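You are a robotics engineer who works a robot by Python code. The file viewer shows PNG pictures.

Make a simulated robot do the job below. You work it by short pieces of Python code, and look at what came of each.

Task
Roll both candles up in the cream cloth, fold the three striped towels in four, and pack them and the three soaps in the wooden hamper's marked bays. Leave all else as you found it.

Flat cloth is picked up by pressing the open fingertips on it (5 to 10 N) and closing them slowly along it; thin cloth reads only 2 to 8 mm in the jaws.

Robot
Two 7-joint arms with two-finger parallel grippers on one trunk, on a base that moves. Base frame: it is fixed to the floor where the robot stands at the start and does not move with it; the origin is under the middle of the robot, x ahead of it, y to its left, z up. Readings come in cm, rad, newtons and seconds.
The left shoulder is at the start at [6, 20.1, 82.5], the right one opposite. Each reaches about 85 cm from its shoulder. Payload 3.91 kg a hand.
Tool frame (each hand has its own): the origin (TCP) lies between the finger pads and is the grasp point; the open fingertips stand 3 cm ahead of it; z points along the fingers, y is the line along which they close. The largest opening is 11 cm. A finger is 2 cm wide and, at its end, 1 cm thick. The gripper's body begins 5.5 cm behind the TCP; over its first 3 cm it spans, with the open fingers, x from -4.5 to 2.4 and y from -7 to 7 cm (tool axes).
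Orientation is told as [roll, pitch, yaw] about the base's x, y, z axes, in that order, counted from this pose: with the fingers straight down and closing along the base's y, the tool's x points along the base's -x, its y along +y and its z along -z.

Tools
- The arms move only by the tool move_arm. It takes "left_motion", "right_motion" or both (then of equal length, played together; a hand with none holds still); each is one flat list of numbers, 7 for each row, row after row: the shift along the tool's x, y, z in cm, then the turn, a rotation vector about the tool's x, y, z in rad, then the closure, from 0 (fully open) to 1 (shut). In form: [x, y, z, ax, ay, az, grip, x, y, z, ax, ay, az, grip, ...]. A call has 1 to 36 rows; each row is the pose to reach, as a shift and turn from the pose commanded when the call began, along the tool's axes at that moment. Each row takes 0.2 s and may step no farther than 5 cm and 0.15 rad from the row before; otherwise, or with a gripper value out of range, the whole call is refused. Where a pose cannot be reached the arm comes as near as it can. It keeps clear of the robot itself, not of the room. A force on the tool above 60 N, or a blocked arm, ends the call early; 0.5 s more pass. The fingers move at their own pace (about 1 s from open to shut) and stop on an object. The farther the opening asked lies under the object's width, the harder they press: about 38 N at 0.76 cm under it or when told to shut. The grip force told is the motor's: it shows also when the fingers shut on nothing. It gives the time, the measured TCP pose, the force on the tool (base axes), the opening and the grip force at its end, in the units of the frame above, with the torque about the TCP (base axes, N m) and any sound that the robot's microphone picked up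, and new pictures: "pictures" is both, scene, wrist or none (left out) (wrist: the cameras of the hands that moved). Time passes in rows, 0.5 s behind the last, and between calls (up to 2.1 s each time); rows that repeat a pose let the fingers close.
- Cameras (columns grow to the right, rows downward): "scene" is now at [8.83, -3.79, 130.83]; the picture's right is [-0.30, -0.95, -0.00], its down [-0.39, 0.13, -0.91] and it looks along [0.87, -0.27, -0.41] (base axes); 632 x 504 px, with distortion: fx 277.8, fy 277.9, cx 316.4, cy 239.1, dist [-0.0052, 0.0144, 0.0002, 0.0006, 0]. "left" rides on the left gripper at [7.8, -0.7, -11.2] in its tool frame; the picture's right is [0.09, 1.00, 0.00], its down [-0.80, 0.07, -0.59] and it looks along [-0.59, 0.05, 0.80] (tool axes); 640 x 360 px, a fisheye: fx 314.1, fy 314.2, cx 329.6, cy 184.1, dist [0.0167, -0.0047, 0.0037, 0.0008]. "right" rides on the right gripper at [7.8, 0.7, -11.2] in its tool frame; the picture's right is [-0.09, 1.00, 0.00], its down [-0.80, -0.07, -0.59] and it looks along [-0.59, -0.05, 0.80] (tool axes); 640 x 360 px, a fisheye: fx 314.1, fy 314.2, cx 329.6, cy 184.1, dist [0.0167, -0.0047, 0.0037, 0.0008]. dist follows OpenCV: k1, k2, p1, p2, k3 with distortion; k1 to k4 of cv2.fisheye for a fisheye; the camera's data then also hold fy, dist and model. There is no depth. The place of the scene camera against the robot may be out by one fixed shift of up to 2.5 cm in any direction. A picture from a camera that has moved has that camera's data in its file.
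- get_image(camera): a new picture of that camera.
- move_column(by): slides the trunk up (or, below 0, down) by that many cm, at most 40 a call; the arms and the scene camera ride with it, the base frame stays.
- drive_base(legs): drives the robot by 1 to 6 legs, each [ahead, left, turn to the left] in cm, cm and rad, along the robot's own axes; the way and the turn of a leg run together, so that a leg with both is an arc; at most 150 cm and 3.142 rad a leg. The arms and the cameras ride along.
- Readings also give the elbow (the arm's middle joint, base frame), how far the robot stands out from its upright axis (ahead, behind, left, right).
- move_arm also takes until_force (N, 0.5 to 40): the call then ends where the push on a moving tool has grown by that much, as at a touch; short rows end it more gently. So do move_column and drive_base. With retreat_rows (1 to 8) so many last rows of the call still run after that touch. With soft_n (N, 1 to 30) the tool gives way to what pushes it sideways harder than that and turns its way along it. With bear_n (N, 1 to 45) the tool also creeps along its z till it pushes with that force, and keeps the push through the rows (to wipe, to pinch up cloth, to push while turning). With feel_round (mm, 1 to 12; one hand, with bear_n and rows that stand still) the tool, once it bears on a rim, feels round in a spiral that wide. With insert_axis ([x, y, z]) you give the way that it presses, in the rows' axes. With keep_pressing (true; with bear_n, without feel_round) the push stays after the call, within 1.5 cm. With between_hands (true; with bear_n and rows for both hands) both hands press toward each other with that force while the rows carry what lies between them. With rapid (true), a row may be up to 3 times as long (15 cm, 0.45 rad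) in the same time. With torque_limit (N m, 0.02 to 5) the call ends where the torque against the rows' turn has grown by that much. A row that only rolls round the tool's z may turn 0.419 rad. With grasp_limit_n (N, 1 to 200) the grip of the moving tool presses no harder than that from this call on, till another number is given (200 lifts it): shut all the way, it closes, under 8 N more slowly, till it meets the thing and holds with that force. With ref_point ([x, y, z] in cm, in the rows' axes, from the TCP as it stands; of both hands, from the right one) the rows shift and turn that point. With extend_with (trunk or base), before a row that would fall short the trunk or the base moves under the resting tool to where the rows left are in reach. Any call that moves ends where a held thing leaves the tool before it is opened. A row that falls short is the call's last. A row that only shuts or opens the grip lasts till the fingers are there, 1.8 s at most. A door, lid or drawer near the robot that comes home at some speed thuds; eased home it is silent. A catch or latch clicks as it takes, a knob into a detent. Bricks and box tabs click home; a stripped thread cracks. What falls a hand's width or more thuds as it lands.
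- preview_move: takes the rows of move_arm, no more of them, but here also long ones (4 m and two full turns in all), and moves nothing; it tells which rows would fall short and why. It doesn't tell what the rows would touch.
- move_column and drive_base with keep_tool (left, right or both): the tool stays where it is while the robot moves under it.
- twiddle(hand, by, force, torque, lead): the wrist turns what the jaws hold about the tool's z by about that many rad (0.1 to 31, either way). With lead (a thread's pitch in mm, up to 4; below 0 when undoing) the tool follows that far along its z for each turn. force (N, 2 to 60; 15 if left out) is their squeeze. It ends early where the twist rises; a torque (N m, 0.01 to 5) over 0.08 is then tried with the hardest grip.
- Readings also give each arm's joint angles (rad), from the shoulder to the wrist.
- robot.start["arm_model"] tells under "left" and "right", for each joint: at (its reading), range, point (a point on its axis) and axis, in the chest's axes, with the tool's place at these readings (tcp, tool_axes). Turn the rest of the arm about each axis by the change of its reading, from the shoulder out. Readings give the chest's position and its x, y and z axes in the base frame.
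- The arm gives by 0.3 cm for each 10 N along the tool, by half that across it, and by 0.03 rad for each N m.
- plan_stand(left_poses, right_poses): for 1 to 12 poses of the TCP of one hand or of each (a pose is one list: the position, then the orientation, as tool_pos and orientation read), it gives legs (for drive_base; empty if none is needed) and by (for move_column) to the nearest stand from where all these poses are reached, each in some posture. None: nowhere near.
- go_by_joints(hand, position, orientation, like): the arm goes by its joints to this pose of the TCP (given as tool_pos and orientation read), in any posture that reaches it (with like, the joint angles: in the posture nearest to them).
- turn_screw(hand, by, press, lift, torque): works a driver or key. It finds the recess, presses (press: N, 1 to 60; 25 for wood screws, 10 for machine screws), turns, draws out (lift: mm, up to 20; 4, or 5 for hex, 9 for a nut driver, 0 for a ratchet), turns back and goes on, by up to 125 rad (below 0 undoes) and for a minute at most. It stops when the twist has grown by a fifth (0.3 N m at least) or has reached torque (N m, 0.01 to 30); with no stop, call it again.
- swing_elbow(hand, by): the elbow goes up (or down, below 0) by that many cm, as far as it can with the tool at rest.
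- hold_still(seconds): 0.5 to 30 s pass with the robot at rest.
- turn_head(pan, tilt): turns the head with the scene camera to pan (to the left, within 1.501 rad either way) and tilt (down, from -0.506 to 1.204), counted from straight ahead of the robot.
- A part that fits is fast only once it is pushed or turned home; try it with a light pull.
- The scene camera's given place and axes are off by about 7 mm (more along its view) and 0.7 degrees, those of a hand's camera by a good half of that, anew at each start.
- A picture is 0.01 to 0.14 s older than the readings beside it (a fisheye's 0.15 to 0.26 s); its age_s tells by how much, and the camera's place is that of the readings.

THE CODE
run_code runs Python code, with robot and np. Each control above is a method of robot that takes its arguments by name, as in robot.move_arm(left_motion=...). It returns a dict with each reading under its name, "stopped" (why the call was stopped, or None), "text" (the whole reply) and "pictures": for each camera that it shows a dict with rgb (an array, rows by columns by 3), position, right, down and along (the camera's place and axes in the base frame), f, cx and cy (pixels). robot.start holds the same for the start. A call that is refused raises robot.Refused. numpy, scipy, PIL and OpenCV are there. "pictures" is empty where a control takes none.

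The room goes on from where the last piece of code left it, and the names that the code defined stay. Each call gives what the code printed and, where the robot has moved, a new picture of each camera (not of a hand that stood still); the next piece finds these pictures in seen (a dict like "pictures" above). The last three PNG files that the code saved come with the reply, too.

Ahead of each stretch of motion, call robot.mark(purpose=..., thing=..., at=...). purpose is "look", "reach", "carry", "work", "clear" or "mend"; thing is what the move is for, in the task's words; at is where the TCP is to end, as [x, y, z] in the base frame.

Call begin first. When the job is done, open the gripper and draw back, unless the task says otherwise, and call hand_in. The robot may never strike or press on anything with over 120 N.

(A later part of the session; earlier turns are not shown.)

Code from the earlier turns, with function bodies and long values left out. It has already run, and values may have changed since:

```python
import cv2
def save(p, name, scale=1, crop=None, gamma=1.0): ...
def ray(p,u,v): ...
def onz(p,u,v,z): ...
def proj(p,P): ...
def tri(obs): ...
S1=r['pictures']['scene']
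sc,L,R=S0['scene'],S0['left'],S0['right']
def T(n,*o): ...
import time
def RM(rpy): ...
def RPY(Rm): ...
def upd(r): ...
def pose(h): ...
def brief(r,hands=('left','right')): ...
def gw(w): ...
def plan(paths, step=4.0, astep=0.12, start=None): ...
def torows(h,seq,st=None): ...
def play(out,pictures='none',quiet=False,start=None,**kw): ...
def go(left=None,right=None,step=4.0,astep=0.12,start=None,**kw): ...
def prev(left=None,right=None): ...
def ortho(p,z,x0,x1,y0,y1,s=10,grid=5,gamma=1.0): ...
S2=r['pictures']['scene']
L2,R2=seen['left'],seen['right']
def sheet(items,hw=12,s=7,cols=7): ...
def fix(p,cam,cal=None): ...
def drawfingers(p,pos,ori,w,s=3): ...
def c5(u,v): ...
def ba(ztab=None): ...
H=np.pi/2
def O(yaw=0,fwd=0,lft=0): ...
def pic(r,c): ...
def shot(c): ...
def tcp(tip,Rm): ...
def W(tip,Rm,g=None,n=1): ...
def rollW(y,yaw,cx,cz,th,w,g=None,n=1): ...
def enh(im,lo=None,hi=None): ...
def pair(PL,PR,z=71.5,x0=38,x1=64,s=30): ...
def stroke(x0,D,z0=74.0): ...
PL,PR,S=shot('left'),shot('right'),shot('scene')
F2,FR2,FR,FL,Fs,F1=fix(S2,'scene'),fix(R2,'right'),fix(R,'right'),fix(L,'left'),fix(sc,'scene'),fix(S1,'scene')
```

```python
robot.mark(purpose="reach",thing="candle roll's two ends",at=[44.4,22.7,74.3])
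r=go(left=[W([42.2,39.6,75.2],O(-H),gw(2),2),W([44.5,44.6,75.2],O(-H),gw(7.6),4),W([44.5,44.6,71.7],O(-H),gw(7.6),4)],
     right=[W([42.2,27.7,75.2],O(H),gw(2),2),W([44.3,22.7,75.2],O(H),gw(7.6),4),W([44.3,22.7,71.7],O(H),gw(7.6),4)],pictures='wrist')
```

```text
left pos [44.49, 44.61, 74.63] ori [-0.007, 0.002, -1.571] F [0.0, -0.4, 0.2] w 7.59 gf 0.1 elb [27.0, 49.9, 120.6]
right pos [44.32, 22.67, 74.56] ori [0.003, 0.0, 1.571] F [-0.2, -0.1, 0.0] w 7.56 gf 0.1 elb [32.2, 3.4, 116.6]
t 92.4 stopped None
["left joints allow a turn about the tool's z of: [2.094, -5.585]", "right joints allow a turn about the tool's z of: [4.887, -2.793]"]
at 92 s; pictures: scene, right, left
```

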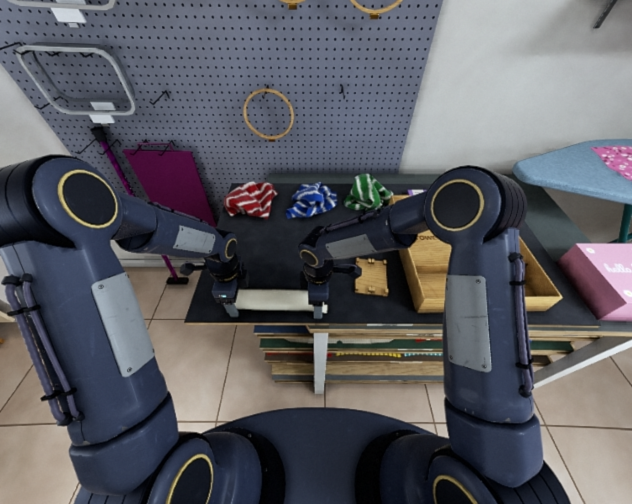

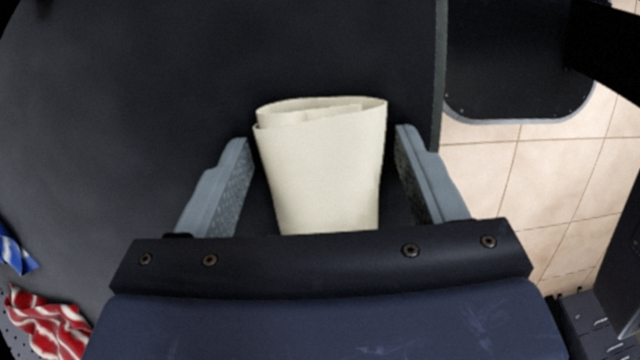

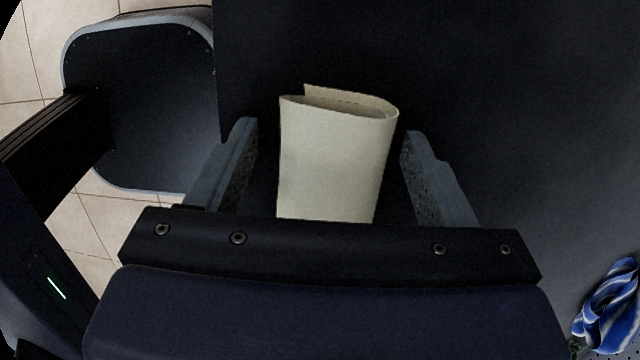

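```python
r=go(left=[(None,None,None,5),(None,None,1.0,10),(None,None,1.0,2)],right=[(None,None,None,5),(None,None,1.0,10),(None,None,1.0,2)],bear_n=3,grasp_limit_n=200,pictures='wrist')
```

```text
left pos [44.42, 44.56, 74.21] ori [0.002, 0.007, -1.571] F [1.0, -1.8, 3.1] w 0.73 gf 6.5 elb [27.2, 49.7, 120.5]
right pos [44.3, 22.71, 74.27] ori [0.004, -0.003, 1.571] F [-0.5, 2.5, 1.7] w 0.46 gf 38.2 elb [32.3, 3.4, 116.5]
t 103.3 stopped None
["left joints allow a turn about the tool's z of: [2.094, -5.585]", "right joints allow a turn about the tool's z of: [4.887, -2.793]"]
at 103 s; pictures: scene, right, left
```

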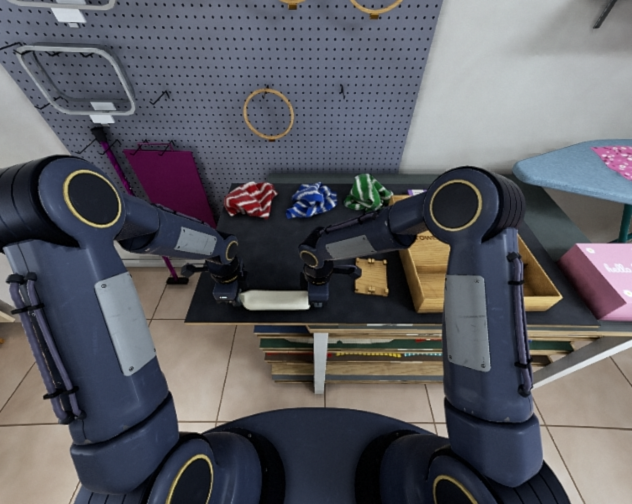

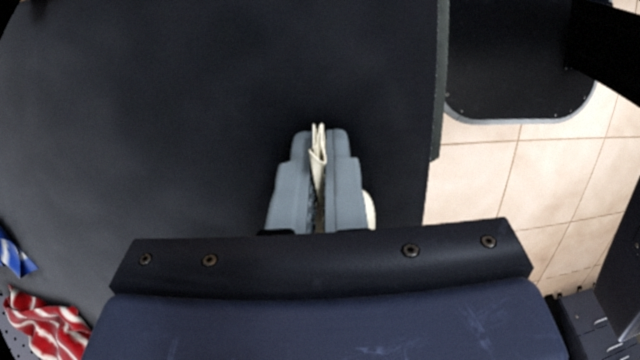

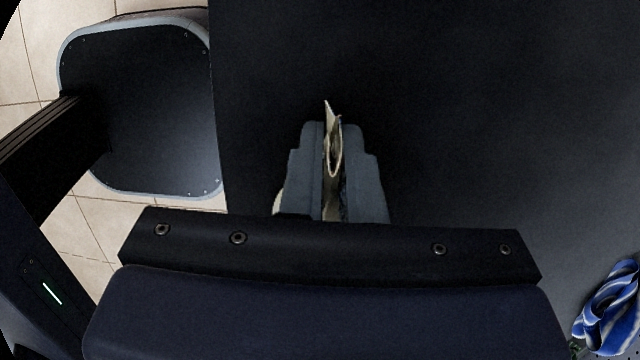

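```python
robot.mark(purpose="carry",thing="candle roll",at=[48.9,-32,75.5])
r=go(left=[(None,None,1.0,2),([44.6,44.2,77],O(-H),1.0,4),([47.5,44.1,86],O(-H),1.0,5)],right=[(None,None,1.0,2),([44.5,23.1,77],O(H),1.0,4),([47.9,23.2,86],O(H),1.0,5)],pictures='both')
S=shot('scene'); save(S,'c.png',6,(190,220,360,340))
```

```text
left pos [47.58, 44.2, 85.88] ori [-0.004, 0.0, -1.569] F [0.5, 2.0, -0.7] w 0.73 gf 5.9 elb [22.2, 50.6, 123.7]
right pos [47.94, 23.15, 85.95] ori [0.005, 0.0, 1.571] F [-0.3, -1.8, -1.0] w 0.43 gf 37.6 elb [29.5, 1.5, 119.7]
t 106.0 stopped None
["left joints allow a turn about the tool's z of: [1.92, -5.411]", "right joints allow a turn about the tool's z of: [4.712, -2.618]"]
at 106 s; pictures: scene, right, left, c.png
```

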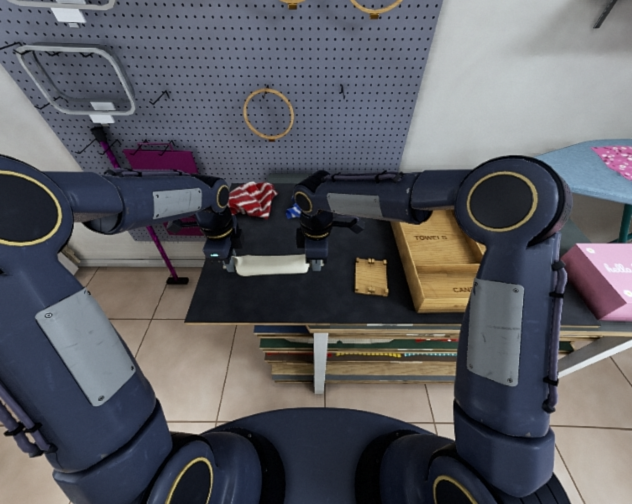

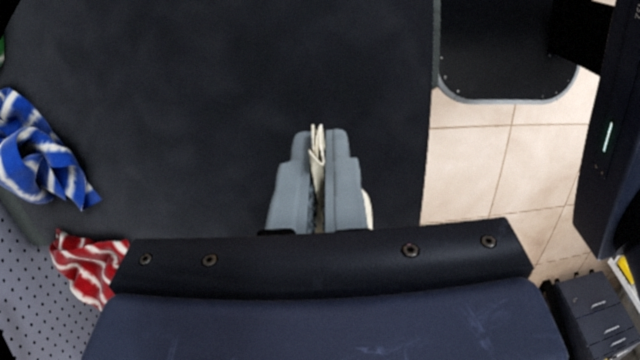

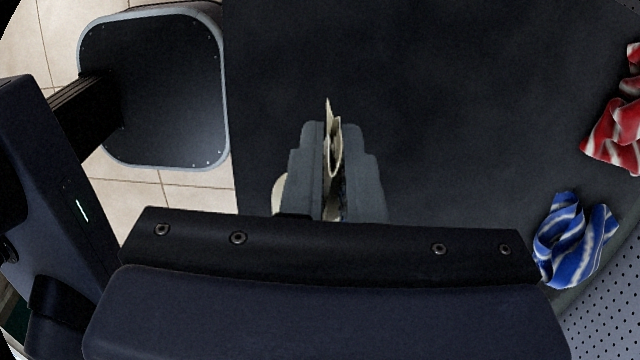

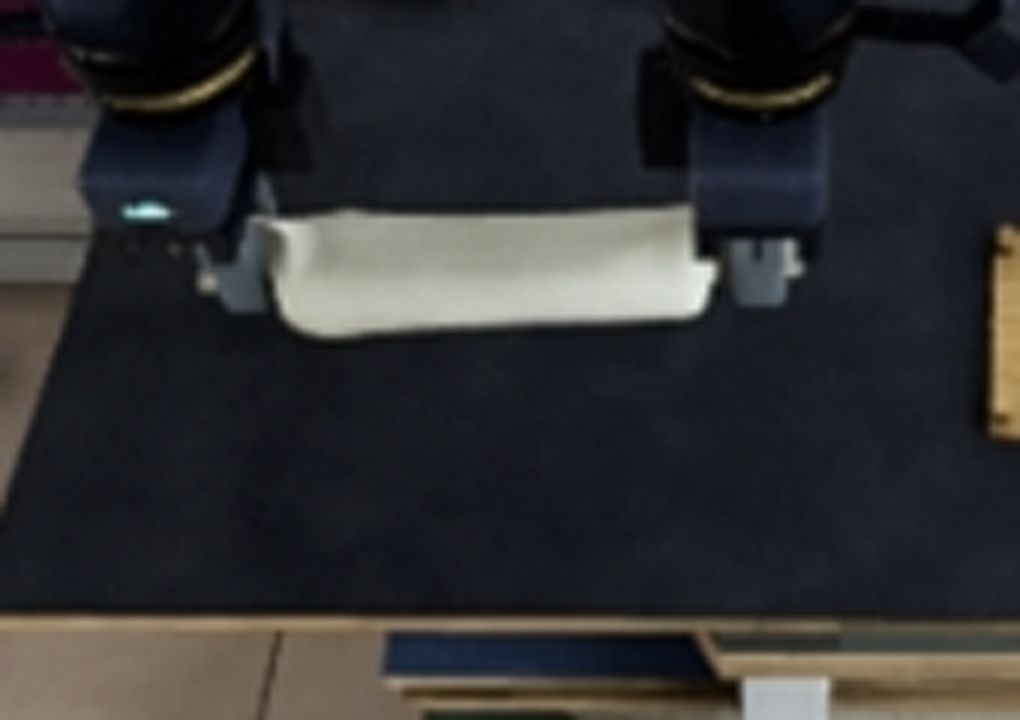

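```python
yawH=0.033
def rpyl(Rm): return [float(a) for a in RPY(Rm)]
r_=robot.plan_stand(left_poses=[[48.2,-10.6,86]+rpyl(O(-H+yawH)),[48.2,-10.6,75]+rpyl(O(-H+yawH))],right_poses=[[48.9,-31.8,86]+rpyl(O(H+yawH)),[48.9,-31.8,75]+rpyl(O(H+yawH))])
print(r_['text'])
for d in (25,35,42):
    print(d); prev(left=[([48.2,44.2-d,86],O(-H+yawH)),([48.2,44.2-d,75],None)],right=[([48.9,23-d,86],O(H+yawH)),([48.9,23-d,75],None)])
```

```text
legs: [[7.5, -15.0, 0.0]]
by: 10.0
25
every row is in reach
35
every row is in reach
42
every row is in reach
at 106 s; pictures: scene
```

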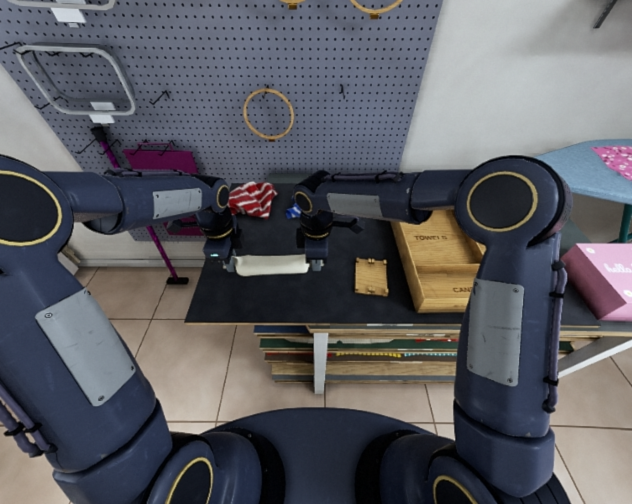

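```python
PLb,PRb=shot('left'),shot('right')
r=upd(robot.drive_base(legs=[[0,-22,0]])); brief(r); print(r['robot x, y, heading'])
lp=[([48.2,-10.55,85],O(-H+yawH),1.0)]; rp=[([48.9,-31.85,85],O(H+yawH),1.0)]
p=prev(left=[lp[0][:2],([48.2,-10.55,75],None)],right=[rp[0][:2],([48.9,-31.85,75],None)])
if 'every row is in reach' in p['text'] and not r['stopped']:
    r=go(left=lp,right=rp,step=3.0,pictures='both')
    PL,PR,S=shot('left'),shot('right'),shot('scene')
    save(np.hstack([ortho(PL,77.9,36,62,-24,2,22,2,0.8),ortho(PR,77.9,36,62,-44,-18,22,2,1)]),'a.png')
```

```text
left pos [47.57, 22.19, 85.88] ori [-0.003, 0.0, -1.567] F [0.2, 2.1, -0.7] w 0.73 gf 5.9 elb [22.2, 28.6, 123.8]
right pos [47.98, 1.16, 85.92] ori [0.005, 0.0, 1.571] F [-0.1, -1.9, -0.8] w 0.43 gf 37.5 elb [29.6, -20.5, 119.7]
t 120.9 stopped None
[0.17, 0.21, 0.005]
every row is in reach
left pos [48.16, -10.57, 84.99] ori [-0.002, 0.004, -1.539] F [-0.1, 0.2, -0.5] w 0.7 gf 5.5 elb [28.7, 10.5, 118.4]
right pos [48.91, -31.84, 84.92] ori [-0.002, 0.0, 1.608] F [-0.1, -0.3, -0.7] w 0.43 gf 38.2 elb [21.8, -35.3, 121.1]
t 124.5 stopped None
["left joints allow a turn about the tool's z of: [2.618, -4.363]", "right joints allow a turn about the tool's z of: [5.411, -1.745]"]
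at 124 s; pictures: scene, right, left, a.png
```

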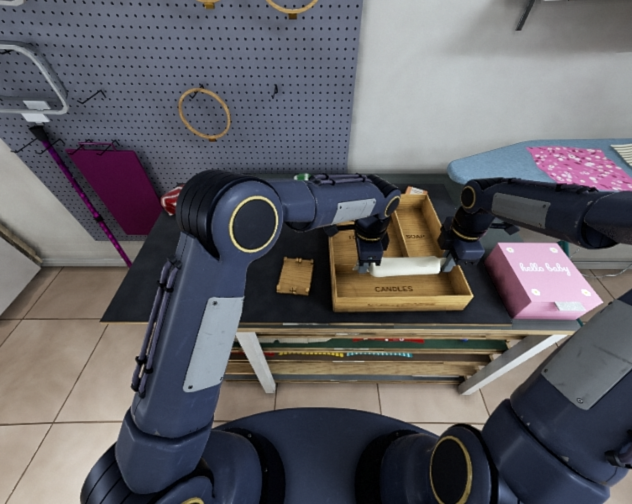

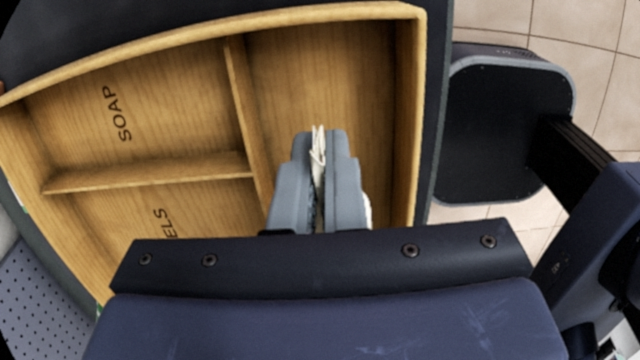

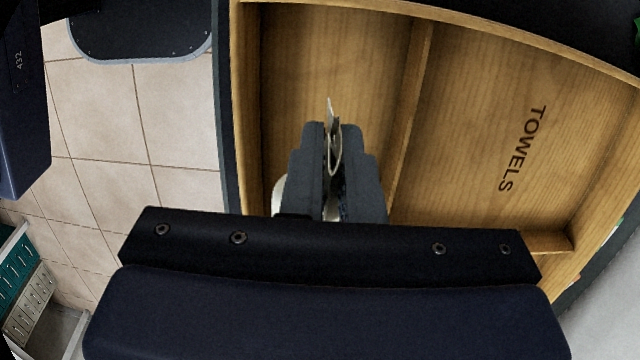

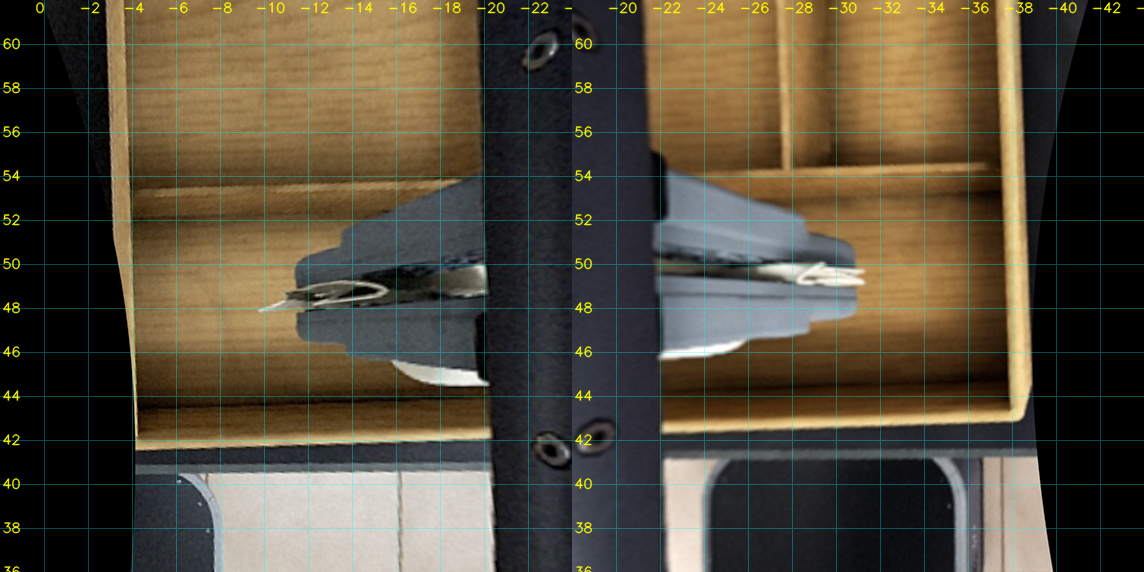

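```python
r=go(left=[([47.3,-10.55,78.5],None,1.0,4),([48.4,-10.55,76.0],None,1.0,5)],right=[([48.0,-31.85,78.5],None,1.0,4),([49.1,-31.85,76.0],None,1.0,5)])
r=go(left=[([48.5,-10.55,74.9],None,1.0,6)],right=[([49.2,-31.85,74.9],None,1.0,6)],until_force=2.5,pictures='wrist')
```

```text
left pos [48.48, -10.5, 75.96] ori [-0.002, 0.004, -1.539] F [0.2, -0.1, -0.8] w 0.7 gf 4.5 elb [31.3, 8.6, 114.6]
right pos [49.05, -31.8, 76.03] ori [-0.002, 0.0, 1.606] F [-0.1, 0.0, -0.6] w 0.43 gf 37.8 elb [26.0, -36.1, 117.6]
t 126.6 stopped None
["left joints allow a turn about the tool's z of: [2.618, -4.363]", "right joints allow a turn about the tool's z of: [5.585, -1.745]"]
left pos [48.53, -10.59, 74.97] ori [0.0, 0.004, -1.539] F [-0.2, 0.1, 1.3] w 0.7 gf 5.2 elb [31.6, 8.3, 114.0]
right pos [49.21, -31.86, 74.97] ori [-0.003, -0.002, 1.608] F [0.1, -0.7, 1.4] w 0.43 gf 38.2 elb [26.6, -36.1, 117.0]
t 128.1 stopped None
["left joints allow a turn about the tool's z of: [2.618, -4.363]", "right joints allow a turn about the tool's z of: [5.585, -1.92]"]
at 128 s; pictures: scene, right, left
```

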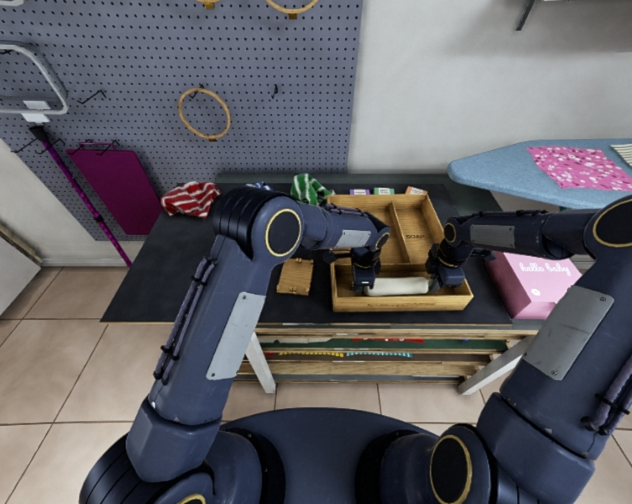

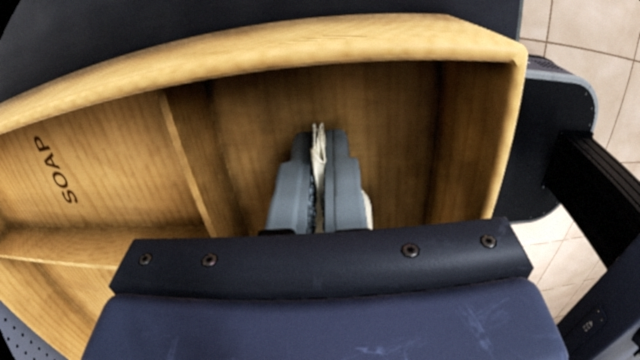

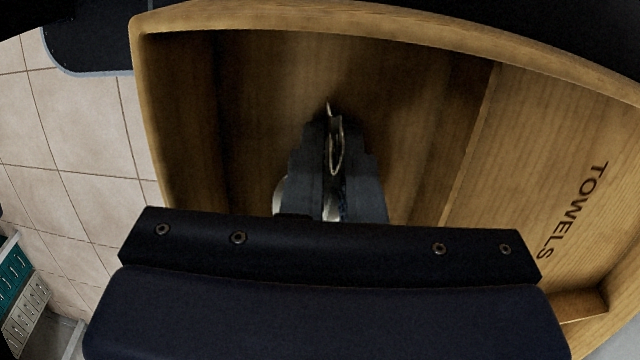

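```python
robot.mark(purpose="clear",thing="candle roll",at=[49,-32,90])
r=go(left=[([48.5,-10.55,75.3],None,gw(5),5),(None,None,None,1),([48.5,-10.0,80],None,None,3),([48.5,-8,90],None,None,3)],right=[([49.2,-31.85,75.3],None,gw(5),5),(None,None,None,1),([49.2,-32.3,80],None,None,3),([49.2,-34,90],None,None,3)],pictures='both')
PL,PR,S=shot('left'),shot('right'),shot('scene')
save(S,'a.png',6,(320,220,490,330)); save(PR,'b.png',3,(200,40,460,260),1.2); save(PL,'c.png',3,(200,40,460,260),0.8)
```

```text
left pos [48.44, -7.92, 89.93] ori [-0.002, 0.002, -1.539] F [0.1, -0.5, -0.2] w 5.02 gf 0.1 elb [27.2, 12.9, 120.7]
right pos [49.24, -34.02, 89.97] ori [-0.002, -0.002, 1.608] F [-0.1, 0.1, -0.5] w 5.02 gf 0.1 elb [20.0, -35.3, 122.2]
t 141.4 stopped None
["left joints allow a turn about the tool's z of: [2.443, -4.538]", "right joints allow a turn about the tool's z of: [5.585, -1.571]"]
at 141 s; pictures: scene, right, left, a.png, b.png, c.png
```

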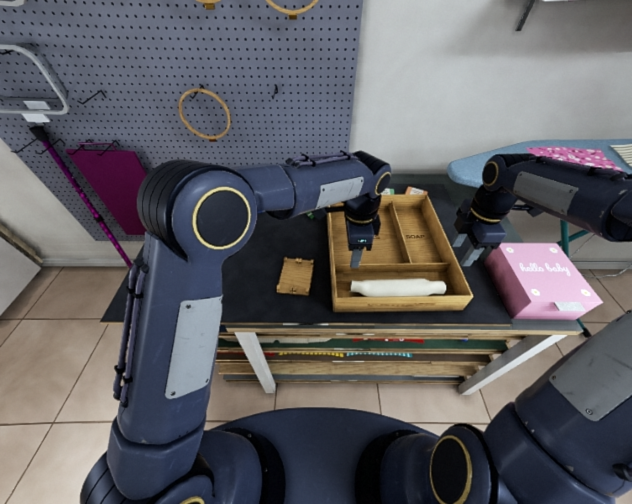

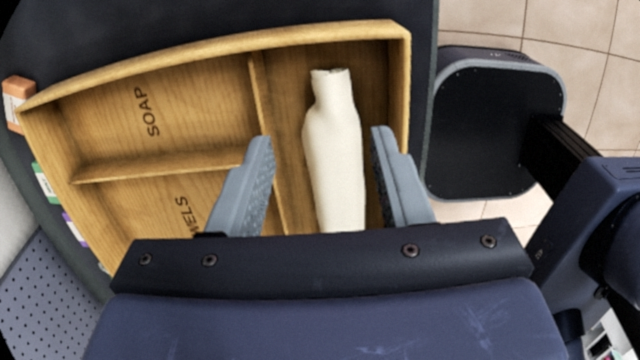

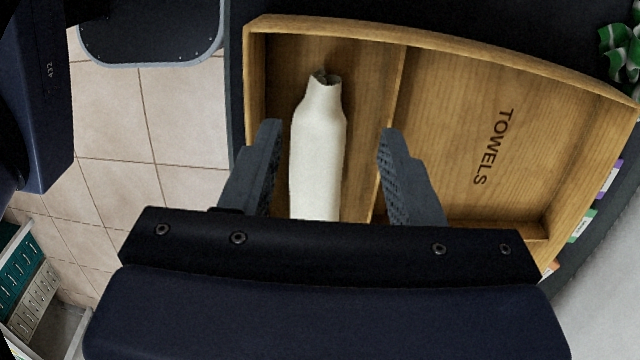

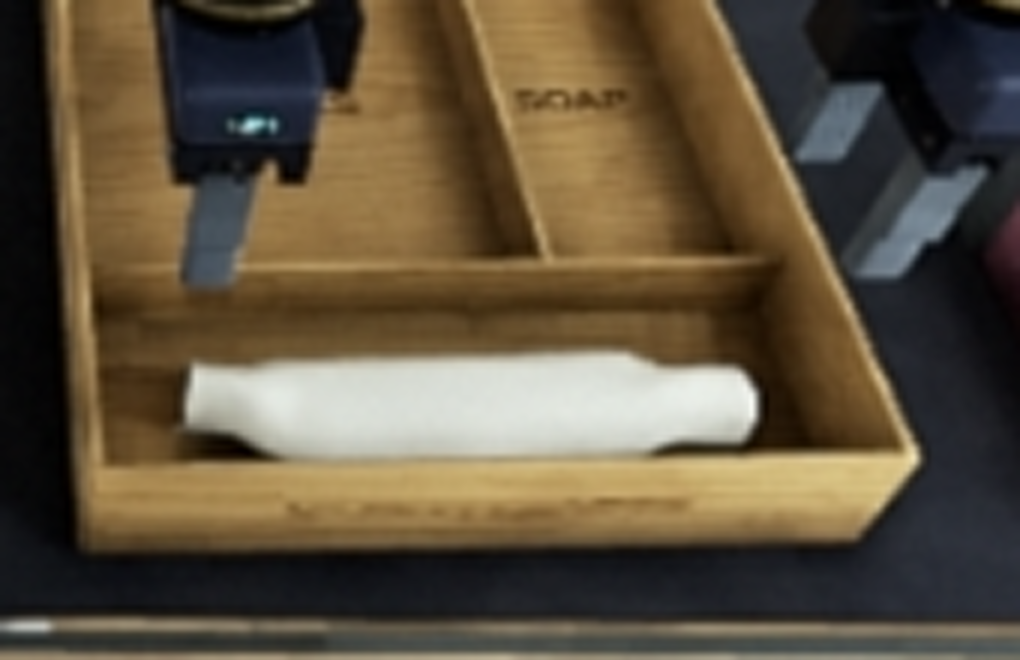

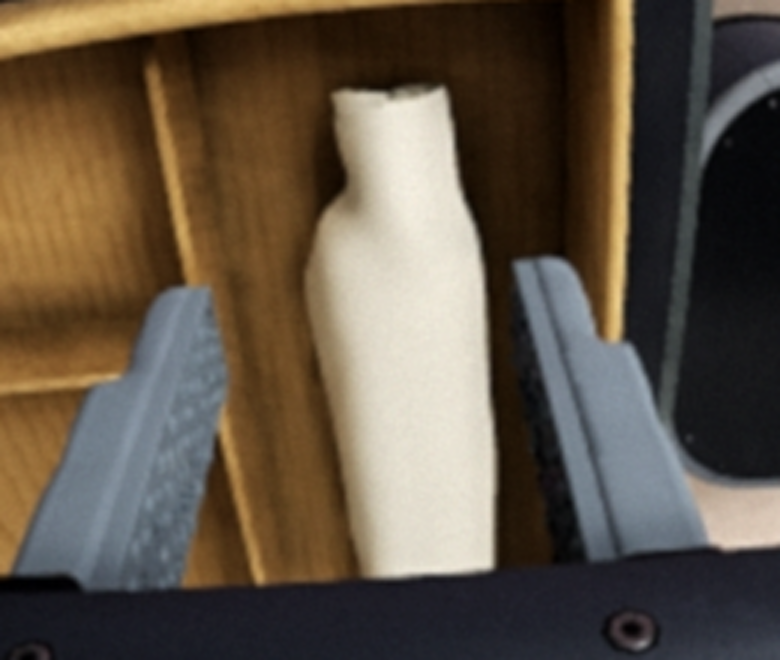

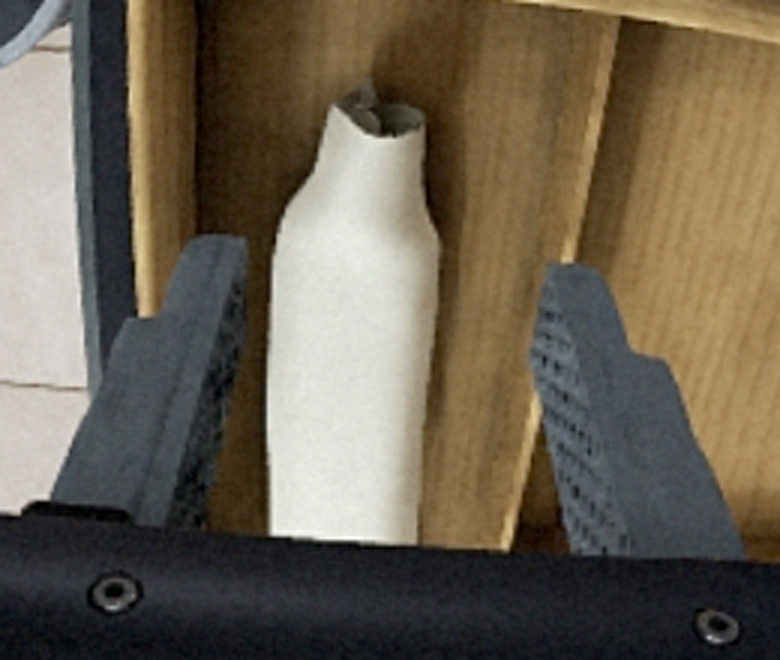

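```python
PLc,PRc,Sc=PL,PR,S
def shifted(p,d): q=dict(p); q['position']=np.array(p['position'])+np.array(d); return q
save(np.hstack([cv2.resize(PLb['rgb'][0:180,60:260],None,fx=4,fy=4,interpolation=cv2.INTER_CUBIC),cv2.resize(PL['rgb'][0:180,60:260],None,fx=4,fy=4,interpolation=cv2.INTER_CUBIC)]),'a.png',gamma=0.7)
save(np.hstack([cv2.resize(PR['rgb'][60:280,0:140],None,fx=4,fy=4,interpolation=cv2.INTER_CUBIC),cv2.resize(PL['rgb'][90:310,500:640],None,fx=4,fy=4,interpolation=cv2.INTER_CUBIC)]),'b.png',gamma=0.8)
save(PR,'c.png',4,(400,20,640,220),0.7)
```

```text
at 141 s; pictures: a.png, b.png, c.png
```

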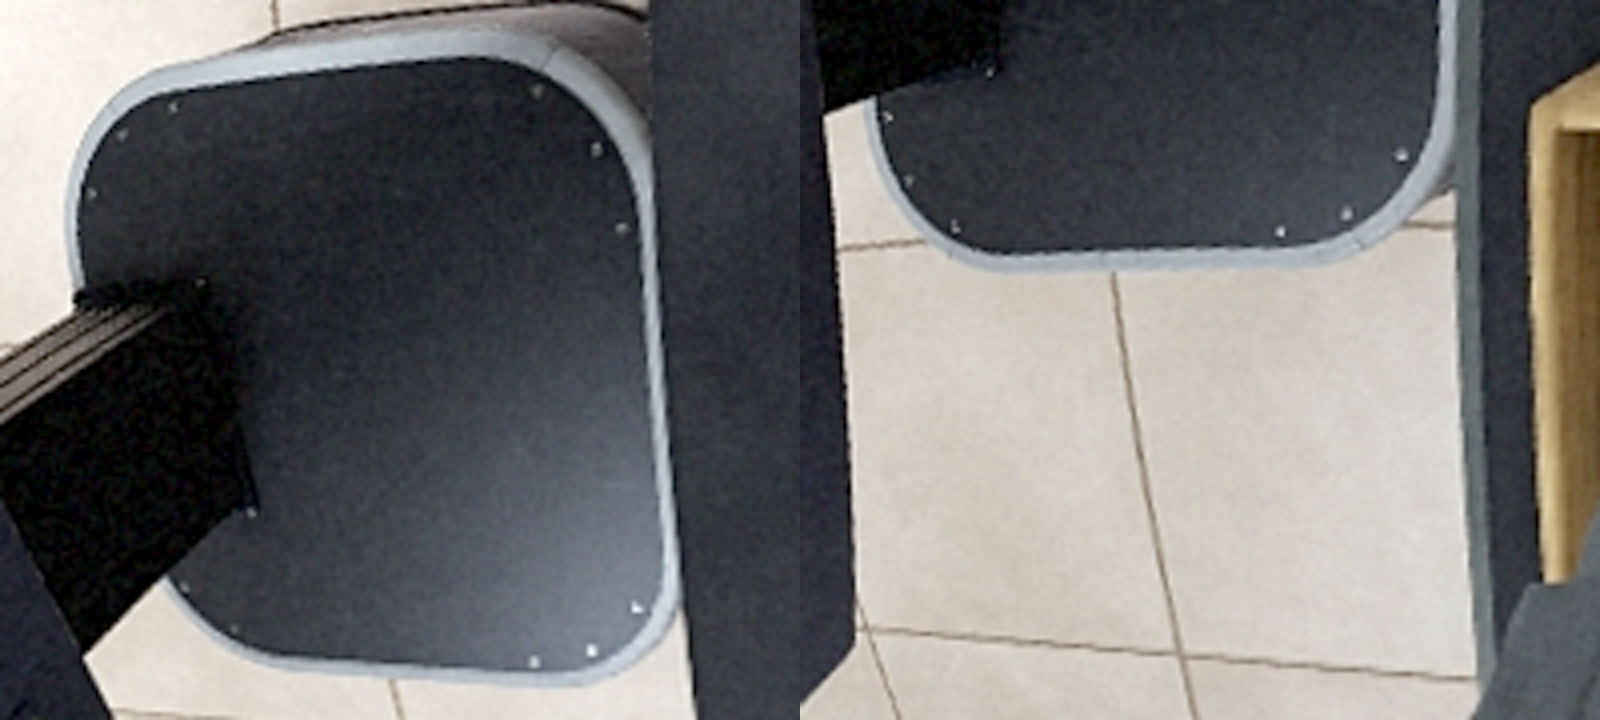

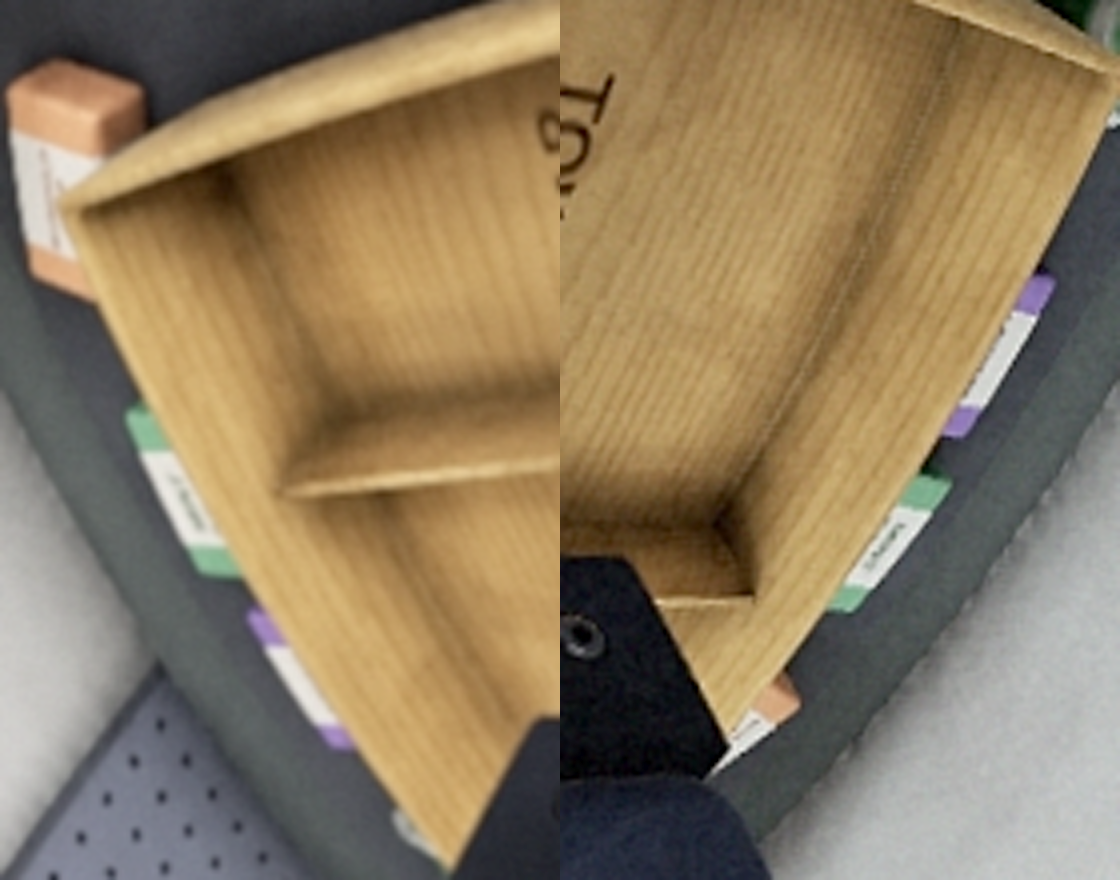

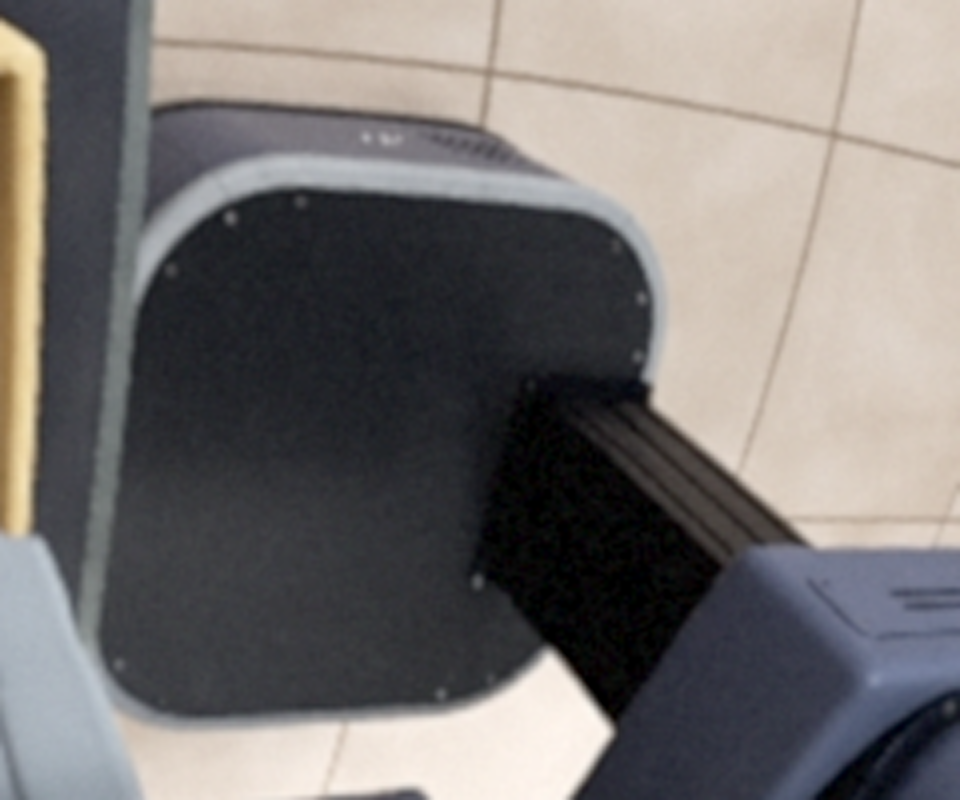

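```python
Pb=shifted(PLb,[0.24,-21.88,0])
T('screw front right',(Pb,60+637/4-.4,608/4-.4),(PL,60+(1401-800)/4-.4,155/4-.4),(PR,400+171/4-.4,20+269/4-.4))
T('screw side right',(Pb,60+534/4-.4,662/4-.4),(PL,60+(1281-800)/4-.4,232/4-.4),(PR,400+301/4-.4,20+202/4-.4))
zb=tri([(Pb,60+637/4-.4,608/4-.4),(PL,60+(1401-800)/4-.4,155/4-.4),(PR,400+171/4-.4,20+269/4-.4)])[0][2]
print('top front edge',onz(Pb,60+665/4,400/4,zb-1),onz(Pb,60+680/4,570/4,zb-1),'back',onz(Pb,60+65/4,230/4,zb-1),'side',onz(Pb,60+450/4,683/4,zb-1))
print('lower side',onz(PR,400+300/4,20+101/4,3),onz(PR,400+155/4,20+113/4,3),onz(PR,400+480/4,20+128/4,3))
b=lambda u,v:(u/4-.4,60+v/4-.4); c=lambda u,v:(500+(u-560)/4-.4,90+v/4-.4); d=lambda u,v:(340+u/7-.4,175+v/7-.4)
T('purple back left',(PL,*c(1056,280)),(PR,*b(332,748)),(F2,*d(470,103)))
T('purple back right',(PL,*c(964,436)),(PR,*b(248,616)),(F2,*d(607,103)))
T('green back left',(PL,*c(951,480)),(PR,*b(201,574)),(F2,*d(640,92)))
T('green back right',(PL,*c(853,611)),(PR,*b(126,412)),(F2,*d(777,95)))
T('orange back left',(PL,*c(801,707)),(PR,*b(30,273)),(F2,*d(880,82)))
T('orange back right',(PR,*b(7,95)),(F2,*d(1020,120)))
print('orange front right',onz(PR,*b(108,122),73.7),onz(PR,*b(7,95),73.7))
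```

```text
screw front right [ 19.77 -15.95  23.91] [0.17, 0.41, 0.24]
screw side right [ 11.06 -21.1   24.04] [0.13, 0.3, 0.17]
top front edge [23.06 -0.66 22.91] [ 23.21 -13.4   22.91] back [-24.19  13.27  22.91] side [  3.04 -24.54  22.91]
lower side [  2.12 -24.03   3.  ] [ 14.77 -22.21   3.  ] [-15.83 -23.36   3.  ]
purple back left [ 91.49 -11.07  73.73] [0.11, 0.18, 0.15]
purple back right [ 91.47 -18.38  73.77] [0.07, 0.12, 0.06]
green back left [ 92.71 -20.57  73.72] [0.13, 0.3, 0.17]
green back right [ 92.28 -27.9   73.7 ] [0.1, 0.07, 0.03]
orange back left [ 93.71 -34.03  73.82] [0.11, 0.29, 0.19]
orange back right [ 90.26 -40.21  74.09] [0.26, 0.26]
orange front right [ 86.1  -38.08  73.7 ] [ 91.35 -40.2   73.7 ]
at 141 s; pictures: none, as the robot has not moved
```

```python
robot.mark(purpose="reach",thing="red striped towel",at=[78,42,75])
r=upd(robot.drive_base(legs=[[9,32,0]])); brief(r); print(r['robot x, y, heading'],r['stands out'])
lp=[([74,48,92],O(0,0.35),0.0)]; rp=[([62,6,97],O(0.9,0.3,0.35),gw(6))]
p=prev(left=[lp[0][:2]],right=[rp[0][:2]])
if 'every row is in reach' in p['text'] and not r['stopped']:
    r=go(left=lp,right=rp,astep=0.14,pictures='both')
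    PL,PR,S=shot('left'),shot('right'),shot('scene')
    save(PL,'a.png',3.5,(130,0,530,240),0.7); save(PR,'b.png',2.5,None,0.8)
```

```text
left pos [57.16, 24.46, 89.95] ori [-0.002, 0.002, -1.541] F [0.1, -0.3, 0.1] w 5.02 gf 0.1 elb [36.0, 45.4, 120.7]
right pos [57.93, -1.61, 89.91] ori [-0.002, 0.0, 1.606] F [0.2, -0.1, -0.2] w 5.02 gf 0.1 elb [28.8, -2.8, 122.2]
t 143.7 stopped None
[9.09, 32.28, -0.004] [55.0, 29.0, 30.0, 45.0]
every row is in reach
left pos [74.02, 48.13, 91.96] ori [-0.005, -0.347, 0.005] F [-0.3, -0.1, -0.1] w 10.99 gf 0.1 elb [37.3, 52.2, 120.7]
right pos [61.97, 6.16, 97.05] ori [-0.03, -0.456, 0.956] F [0.0, 0.0, -0.4] w 5.94 gf 0.1 elb [25.9, -2.2, 123.8]
t 146.6 stopped None
["left joints allow a turn about the tool's z of: [3.491, -3.316]", "right joints allow a turn about the tool's z of: [4.363, -2.618]"]
at 147 s; pictures: scene, right, left, a.png, b.png
```

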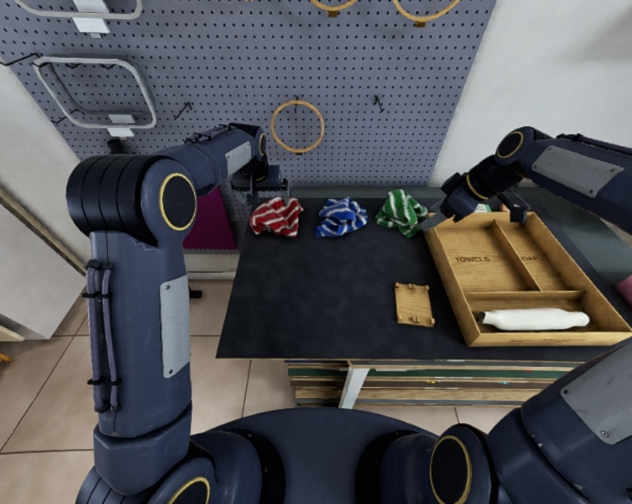

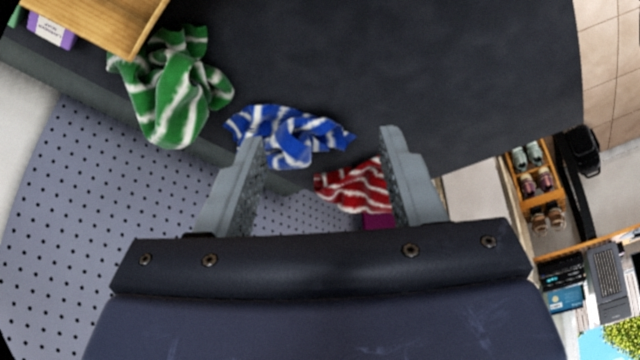

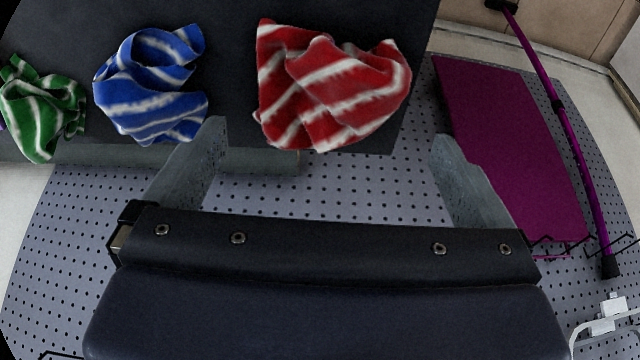

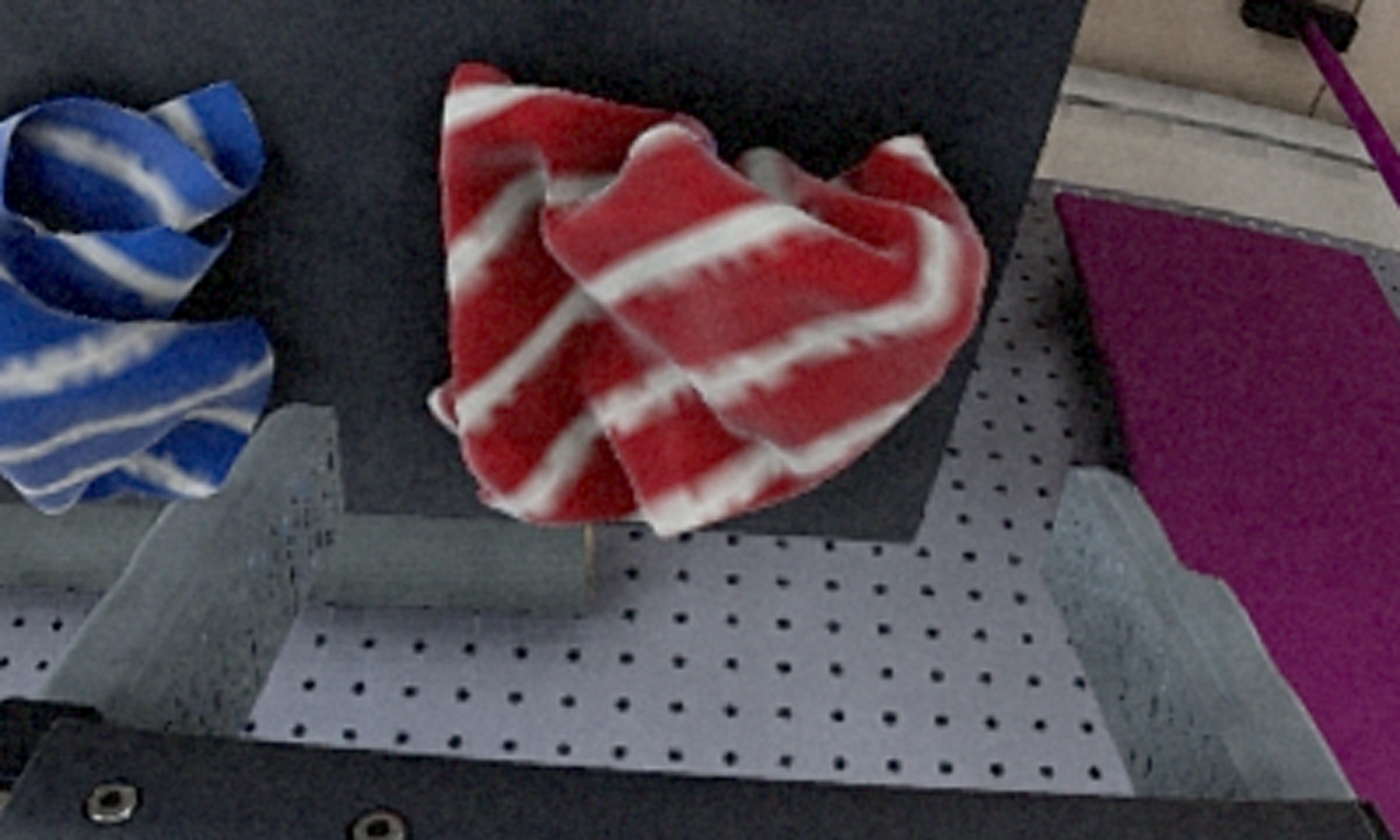

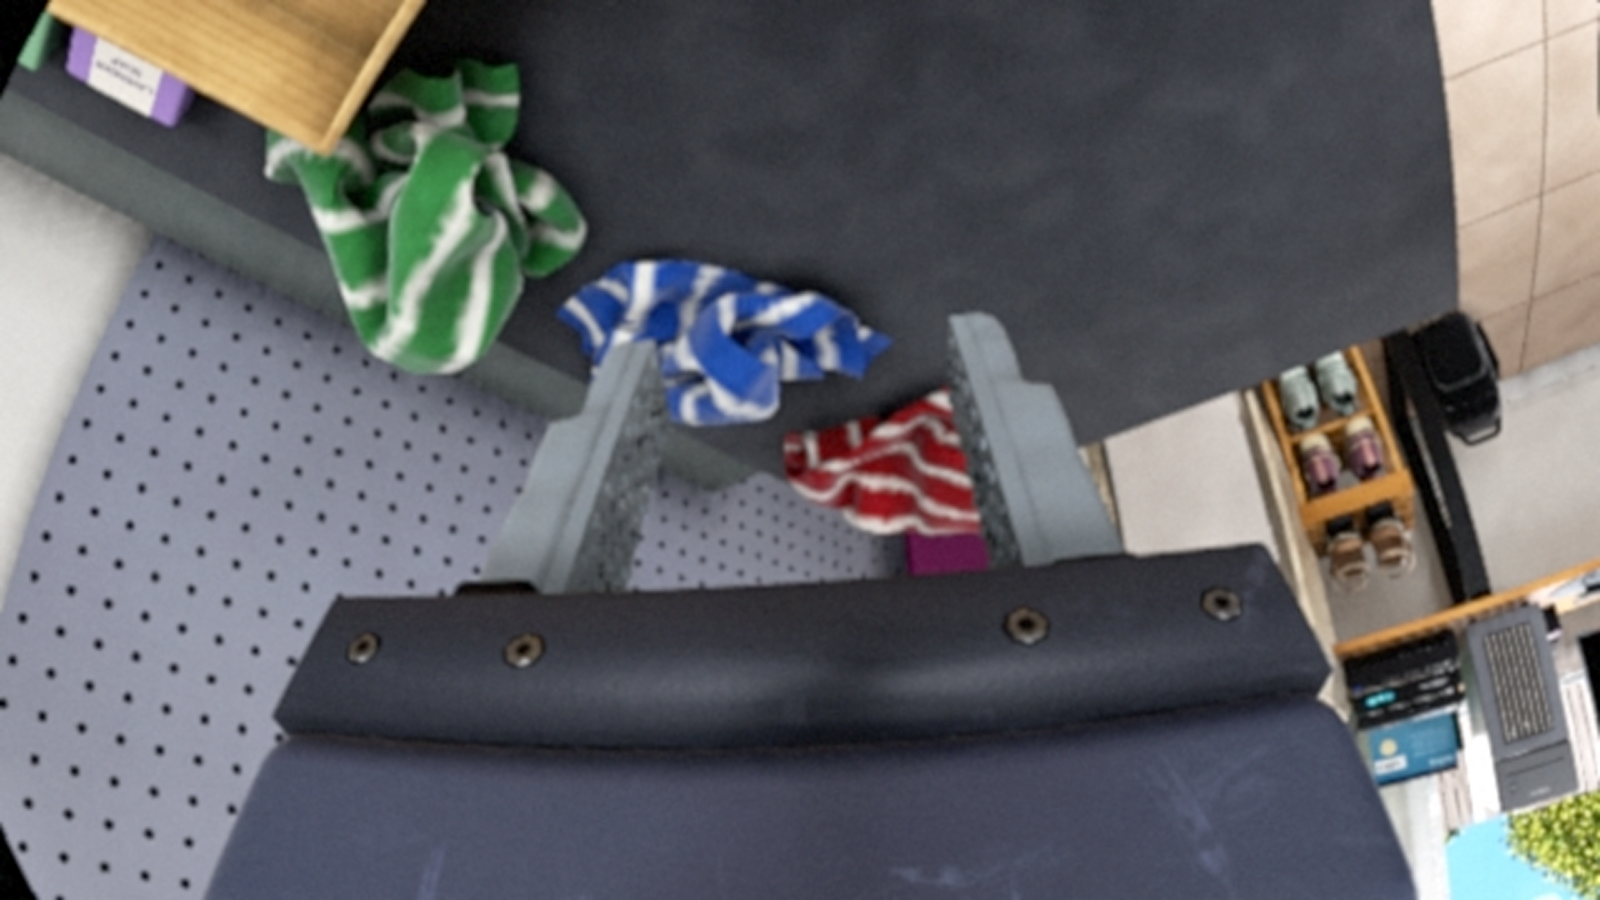

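```python
def shot(c,n=1):
    ps=[robot.get_image(camera=c)['pictures'][c] for i in range(n)]
    p=fix(ps[-1],c); p['rgb']=np.mean([q['rgb'].astype(np.float32) for q in ps],0).round().astype(np.uint8); return p
t0=time.time()
PL,PR,S=shot('left',6),shot('right',3),shot('scene',4)
print(time.time()-t0)
PLd,PRd,Sd=PL,PR,S
def big(p,crop,s,gamma=0.7,rot=False,grid=0):
    x0,y0,x1,y1=crop; im=p['rgb'][y0:y1,x0:x1]; im=cv2.resize(im,None,fx=s,fy=s,interpolation=cv2.INTER_LANCZOS4); im=(255*(im/255.)**gamma).astype(np.uint8)
    if grid:
        for u in range(int(np.ceil(x0/grid))*grid,x1,grid):
            X=int((u-x0+.5)*s); cv2.line(im,(X,0),(X,8),(255,255,0),1); cv2.putText(im,str(u),(X-12,20),0,0.4,(255,255,0),1,cv2.LINE_AA)
        for v in range(int(np.ceil(y0/grid))*grid,y1,grid):
            Y=int((v-y0+.5)*s); cv2.line(im,(0,Y),(8,Y),(255,255,0),1); cv2.putText(im,str(v),(10,Y+4),0,0.4,(255,255,0),1,cv2.LINE_AA)
    return im
save(big(PL,(230,0,430,170),6,0.6,grid=20),'a.png')
save(big(PL,(0,0,230,170),6,0.6,grid=20),'b.png')
save(big(S,(240,180,440,250),8,0.75,grid=10),'c.png')
```

```text
4.4360411167144775
at 147 s; pictures: a.png, b.png, c.png
```

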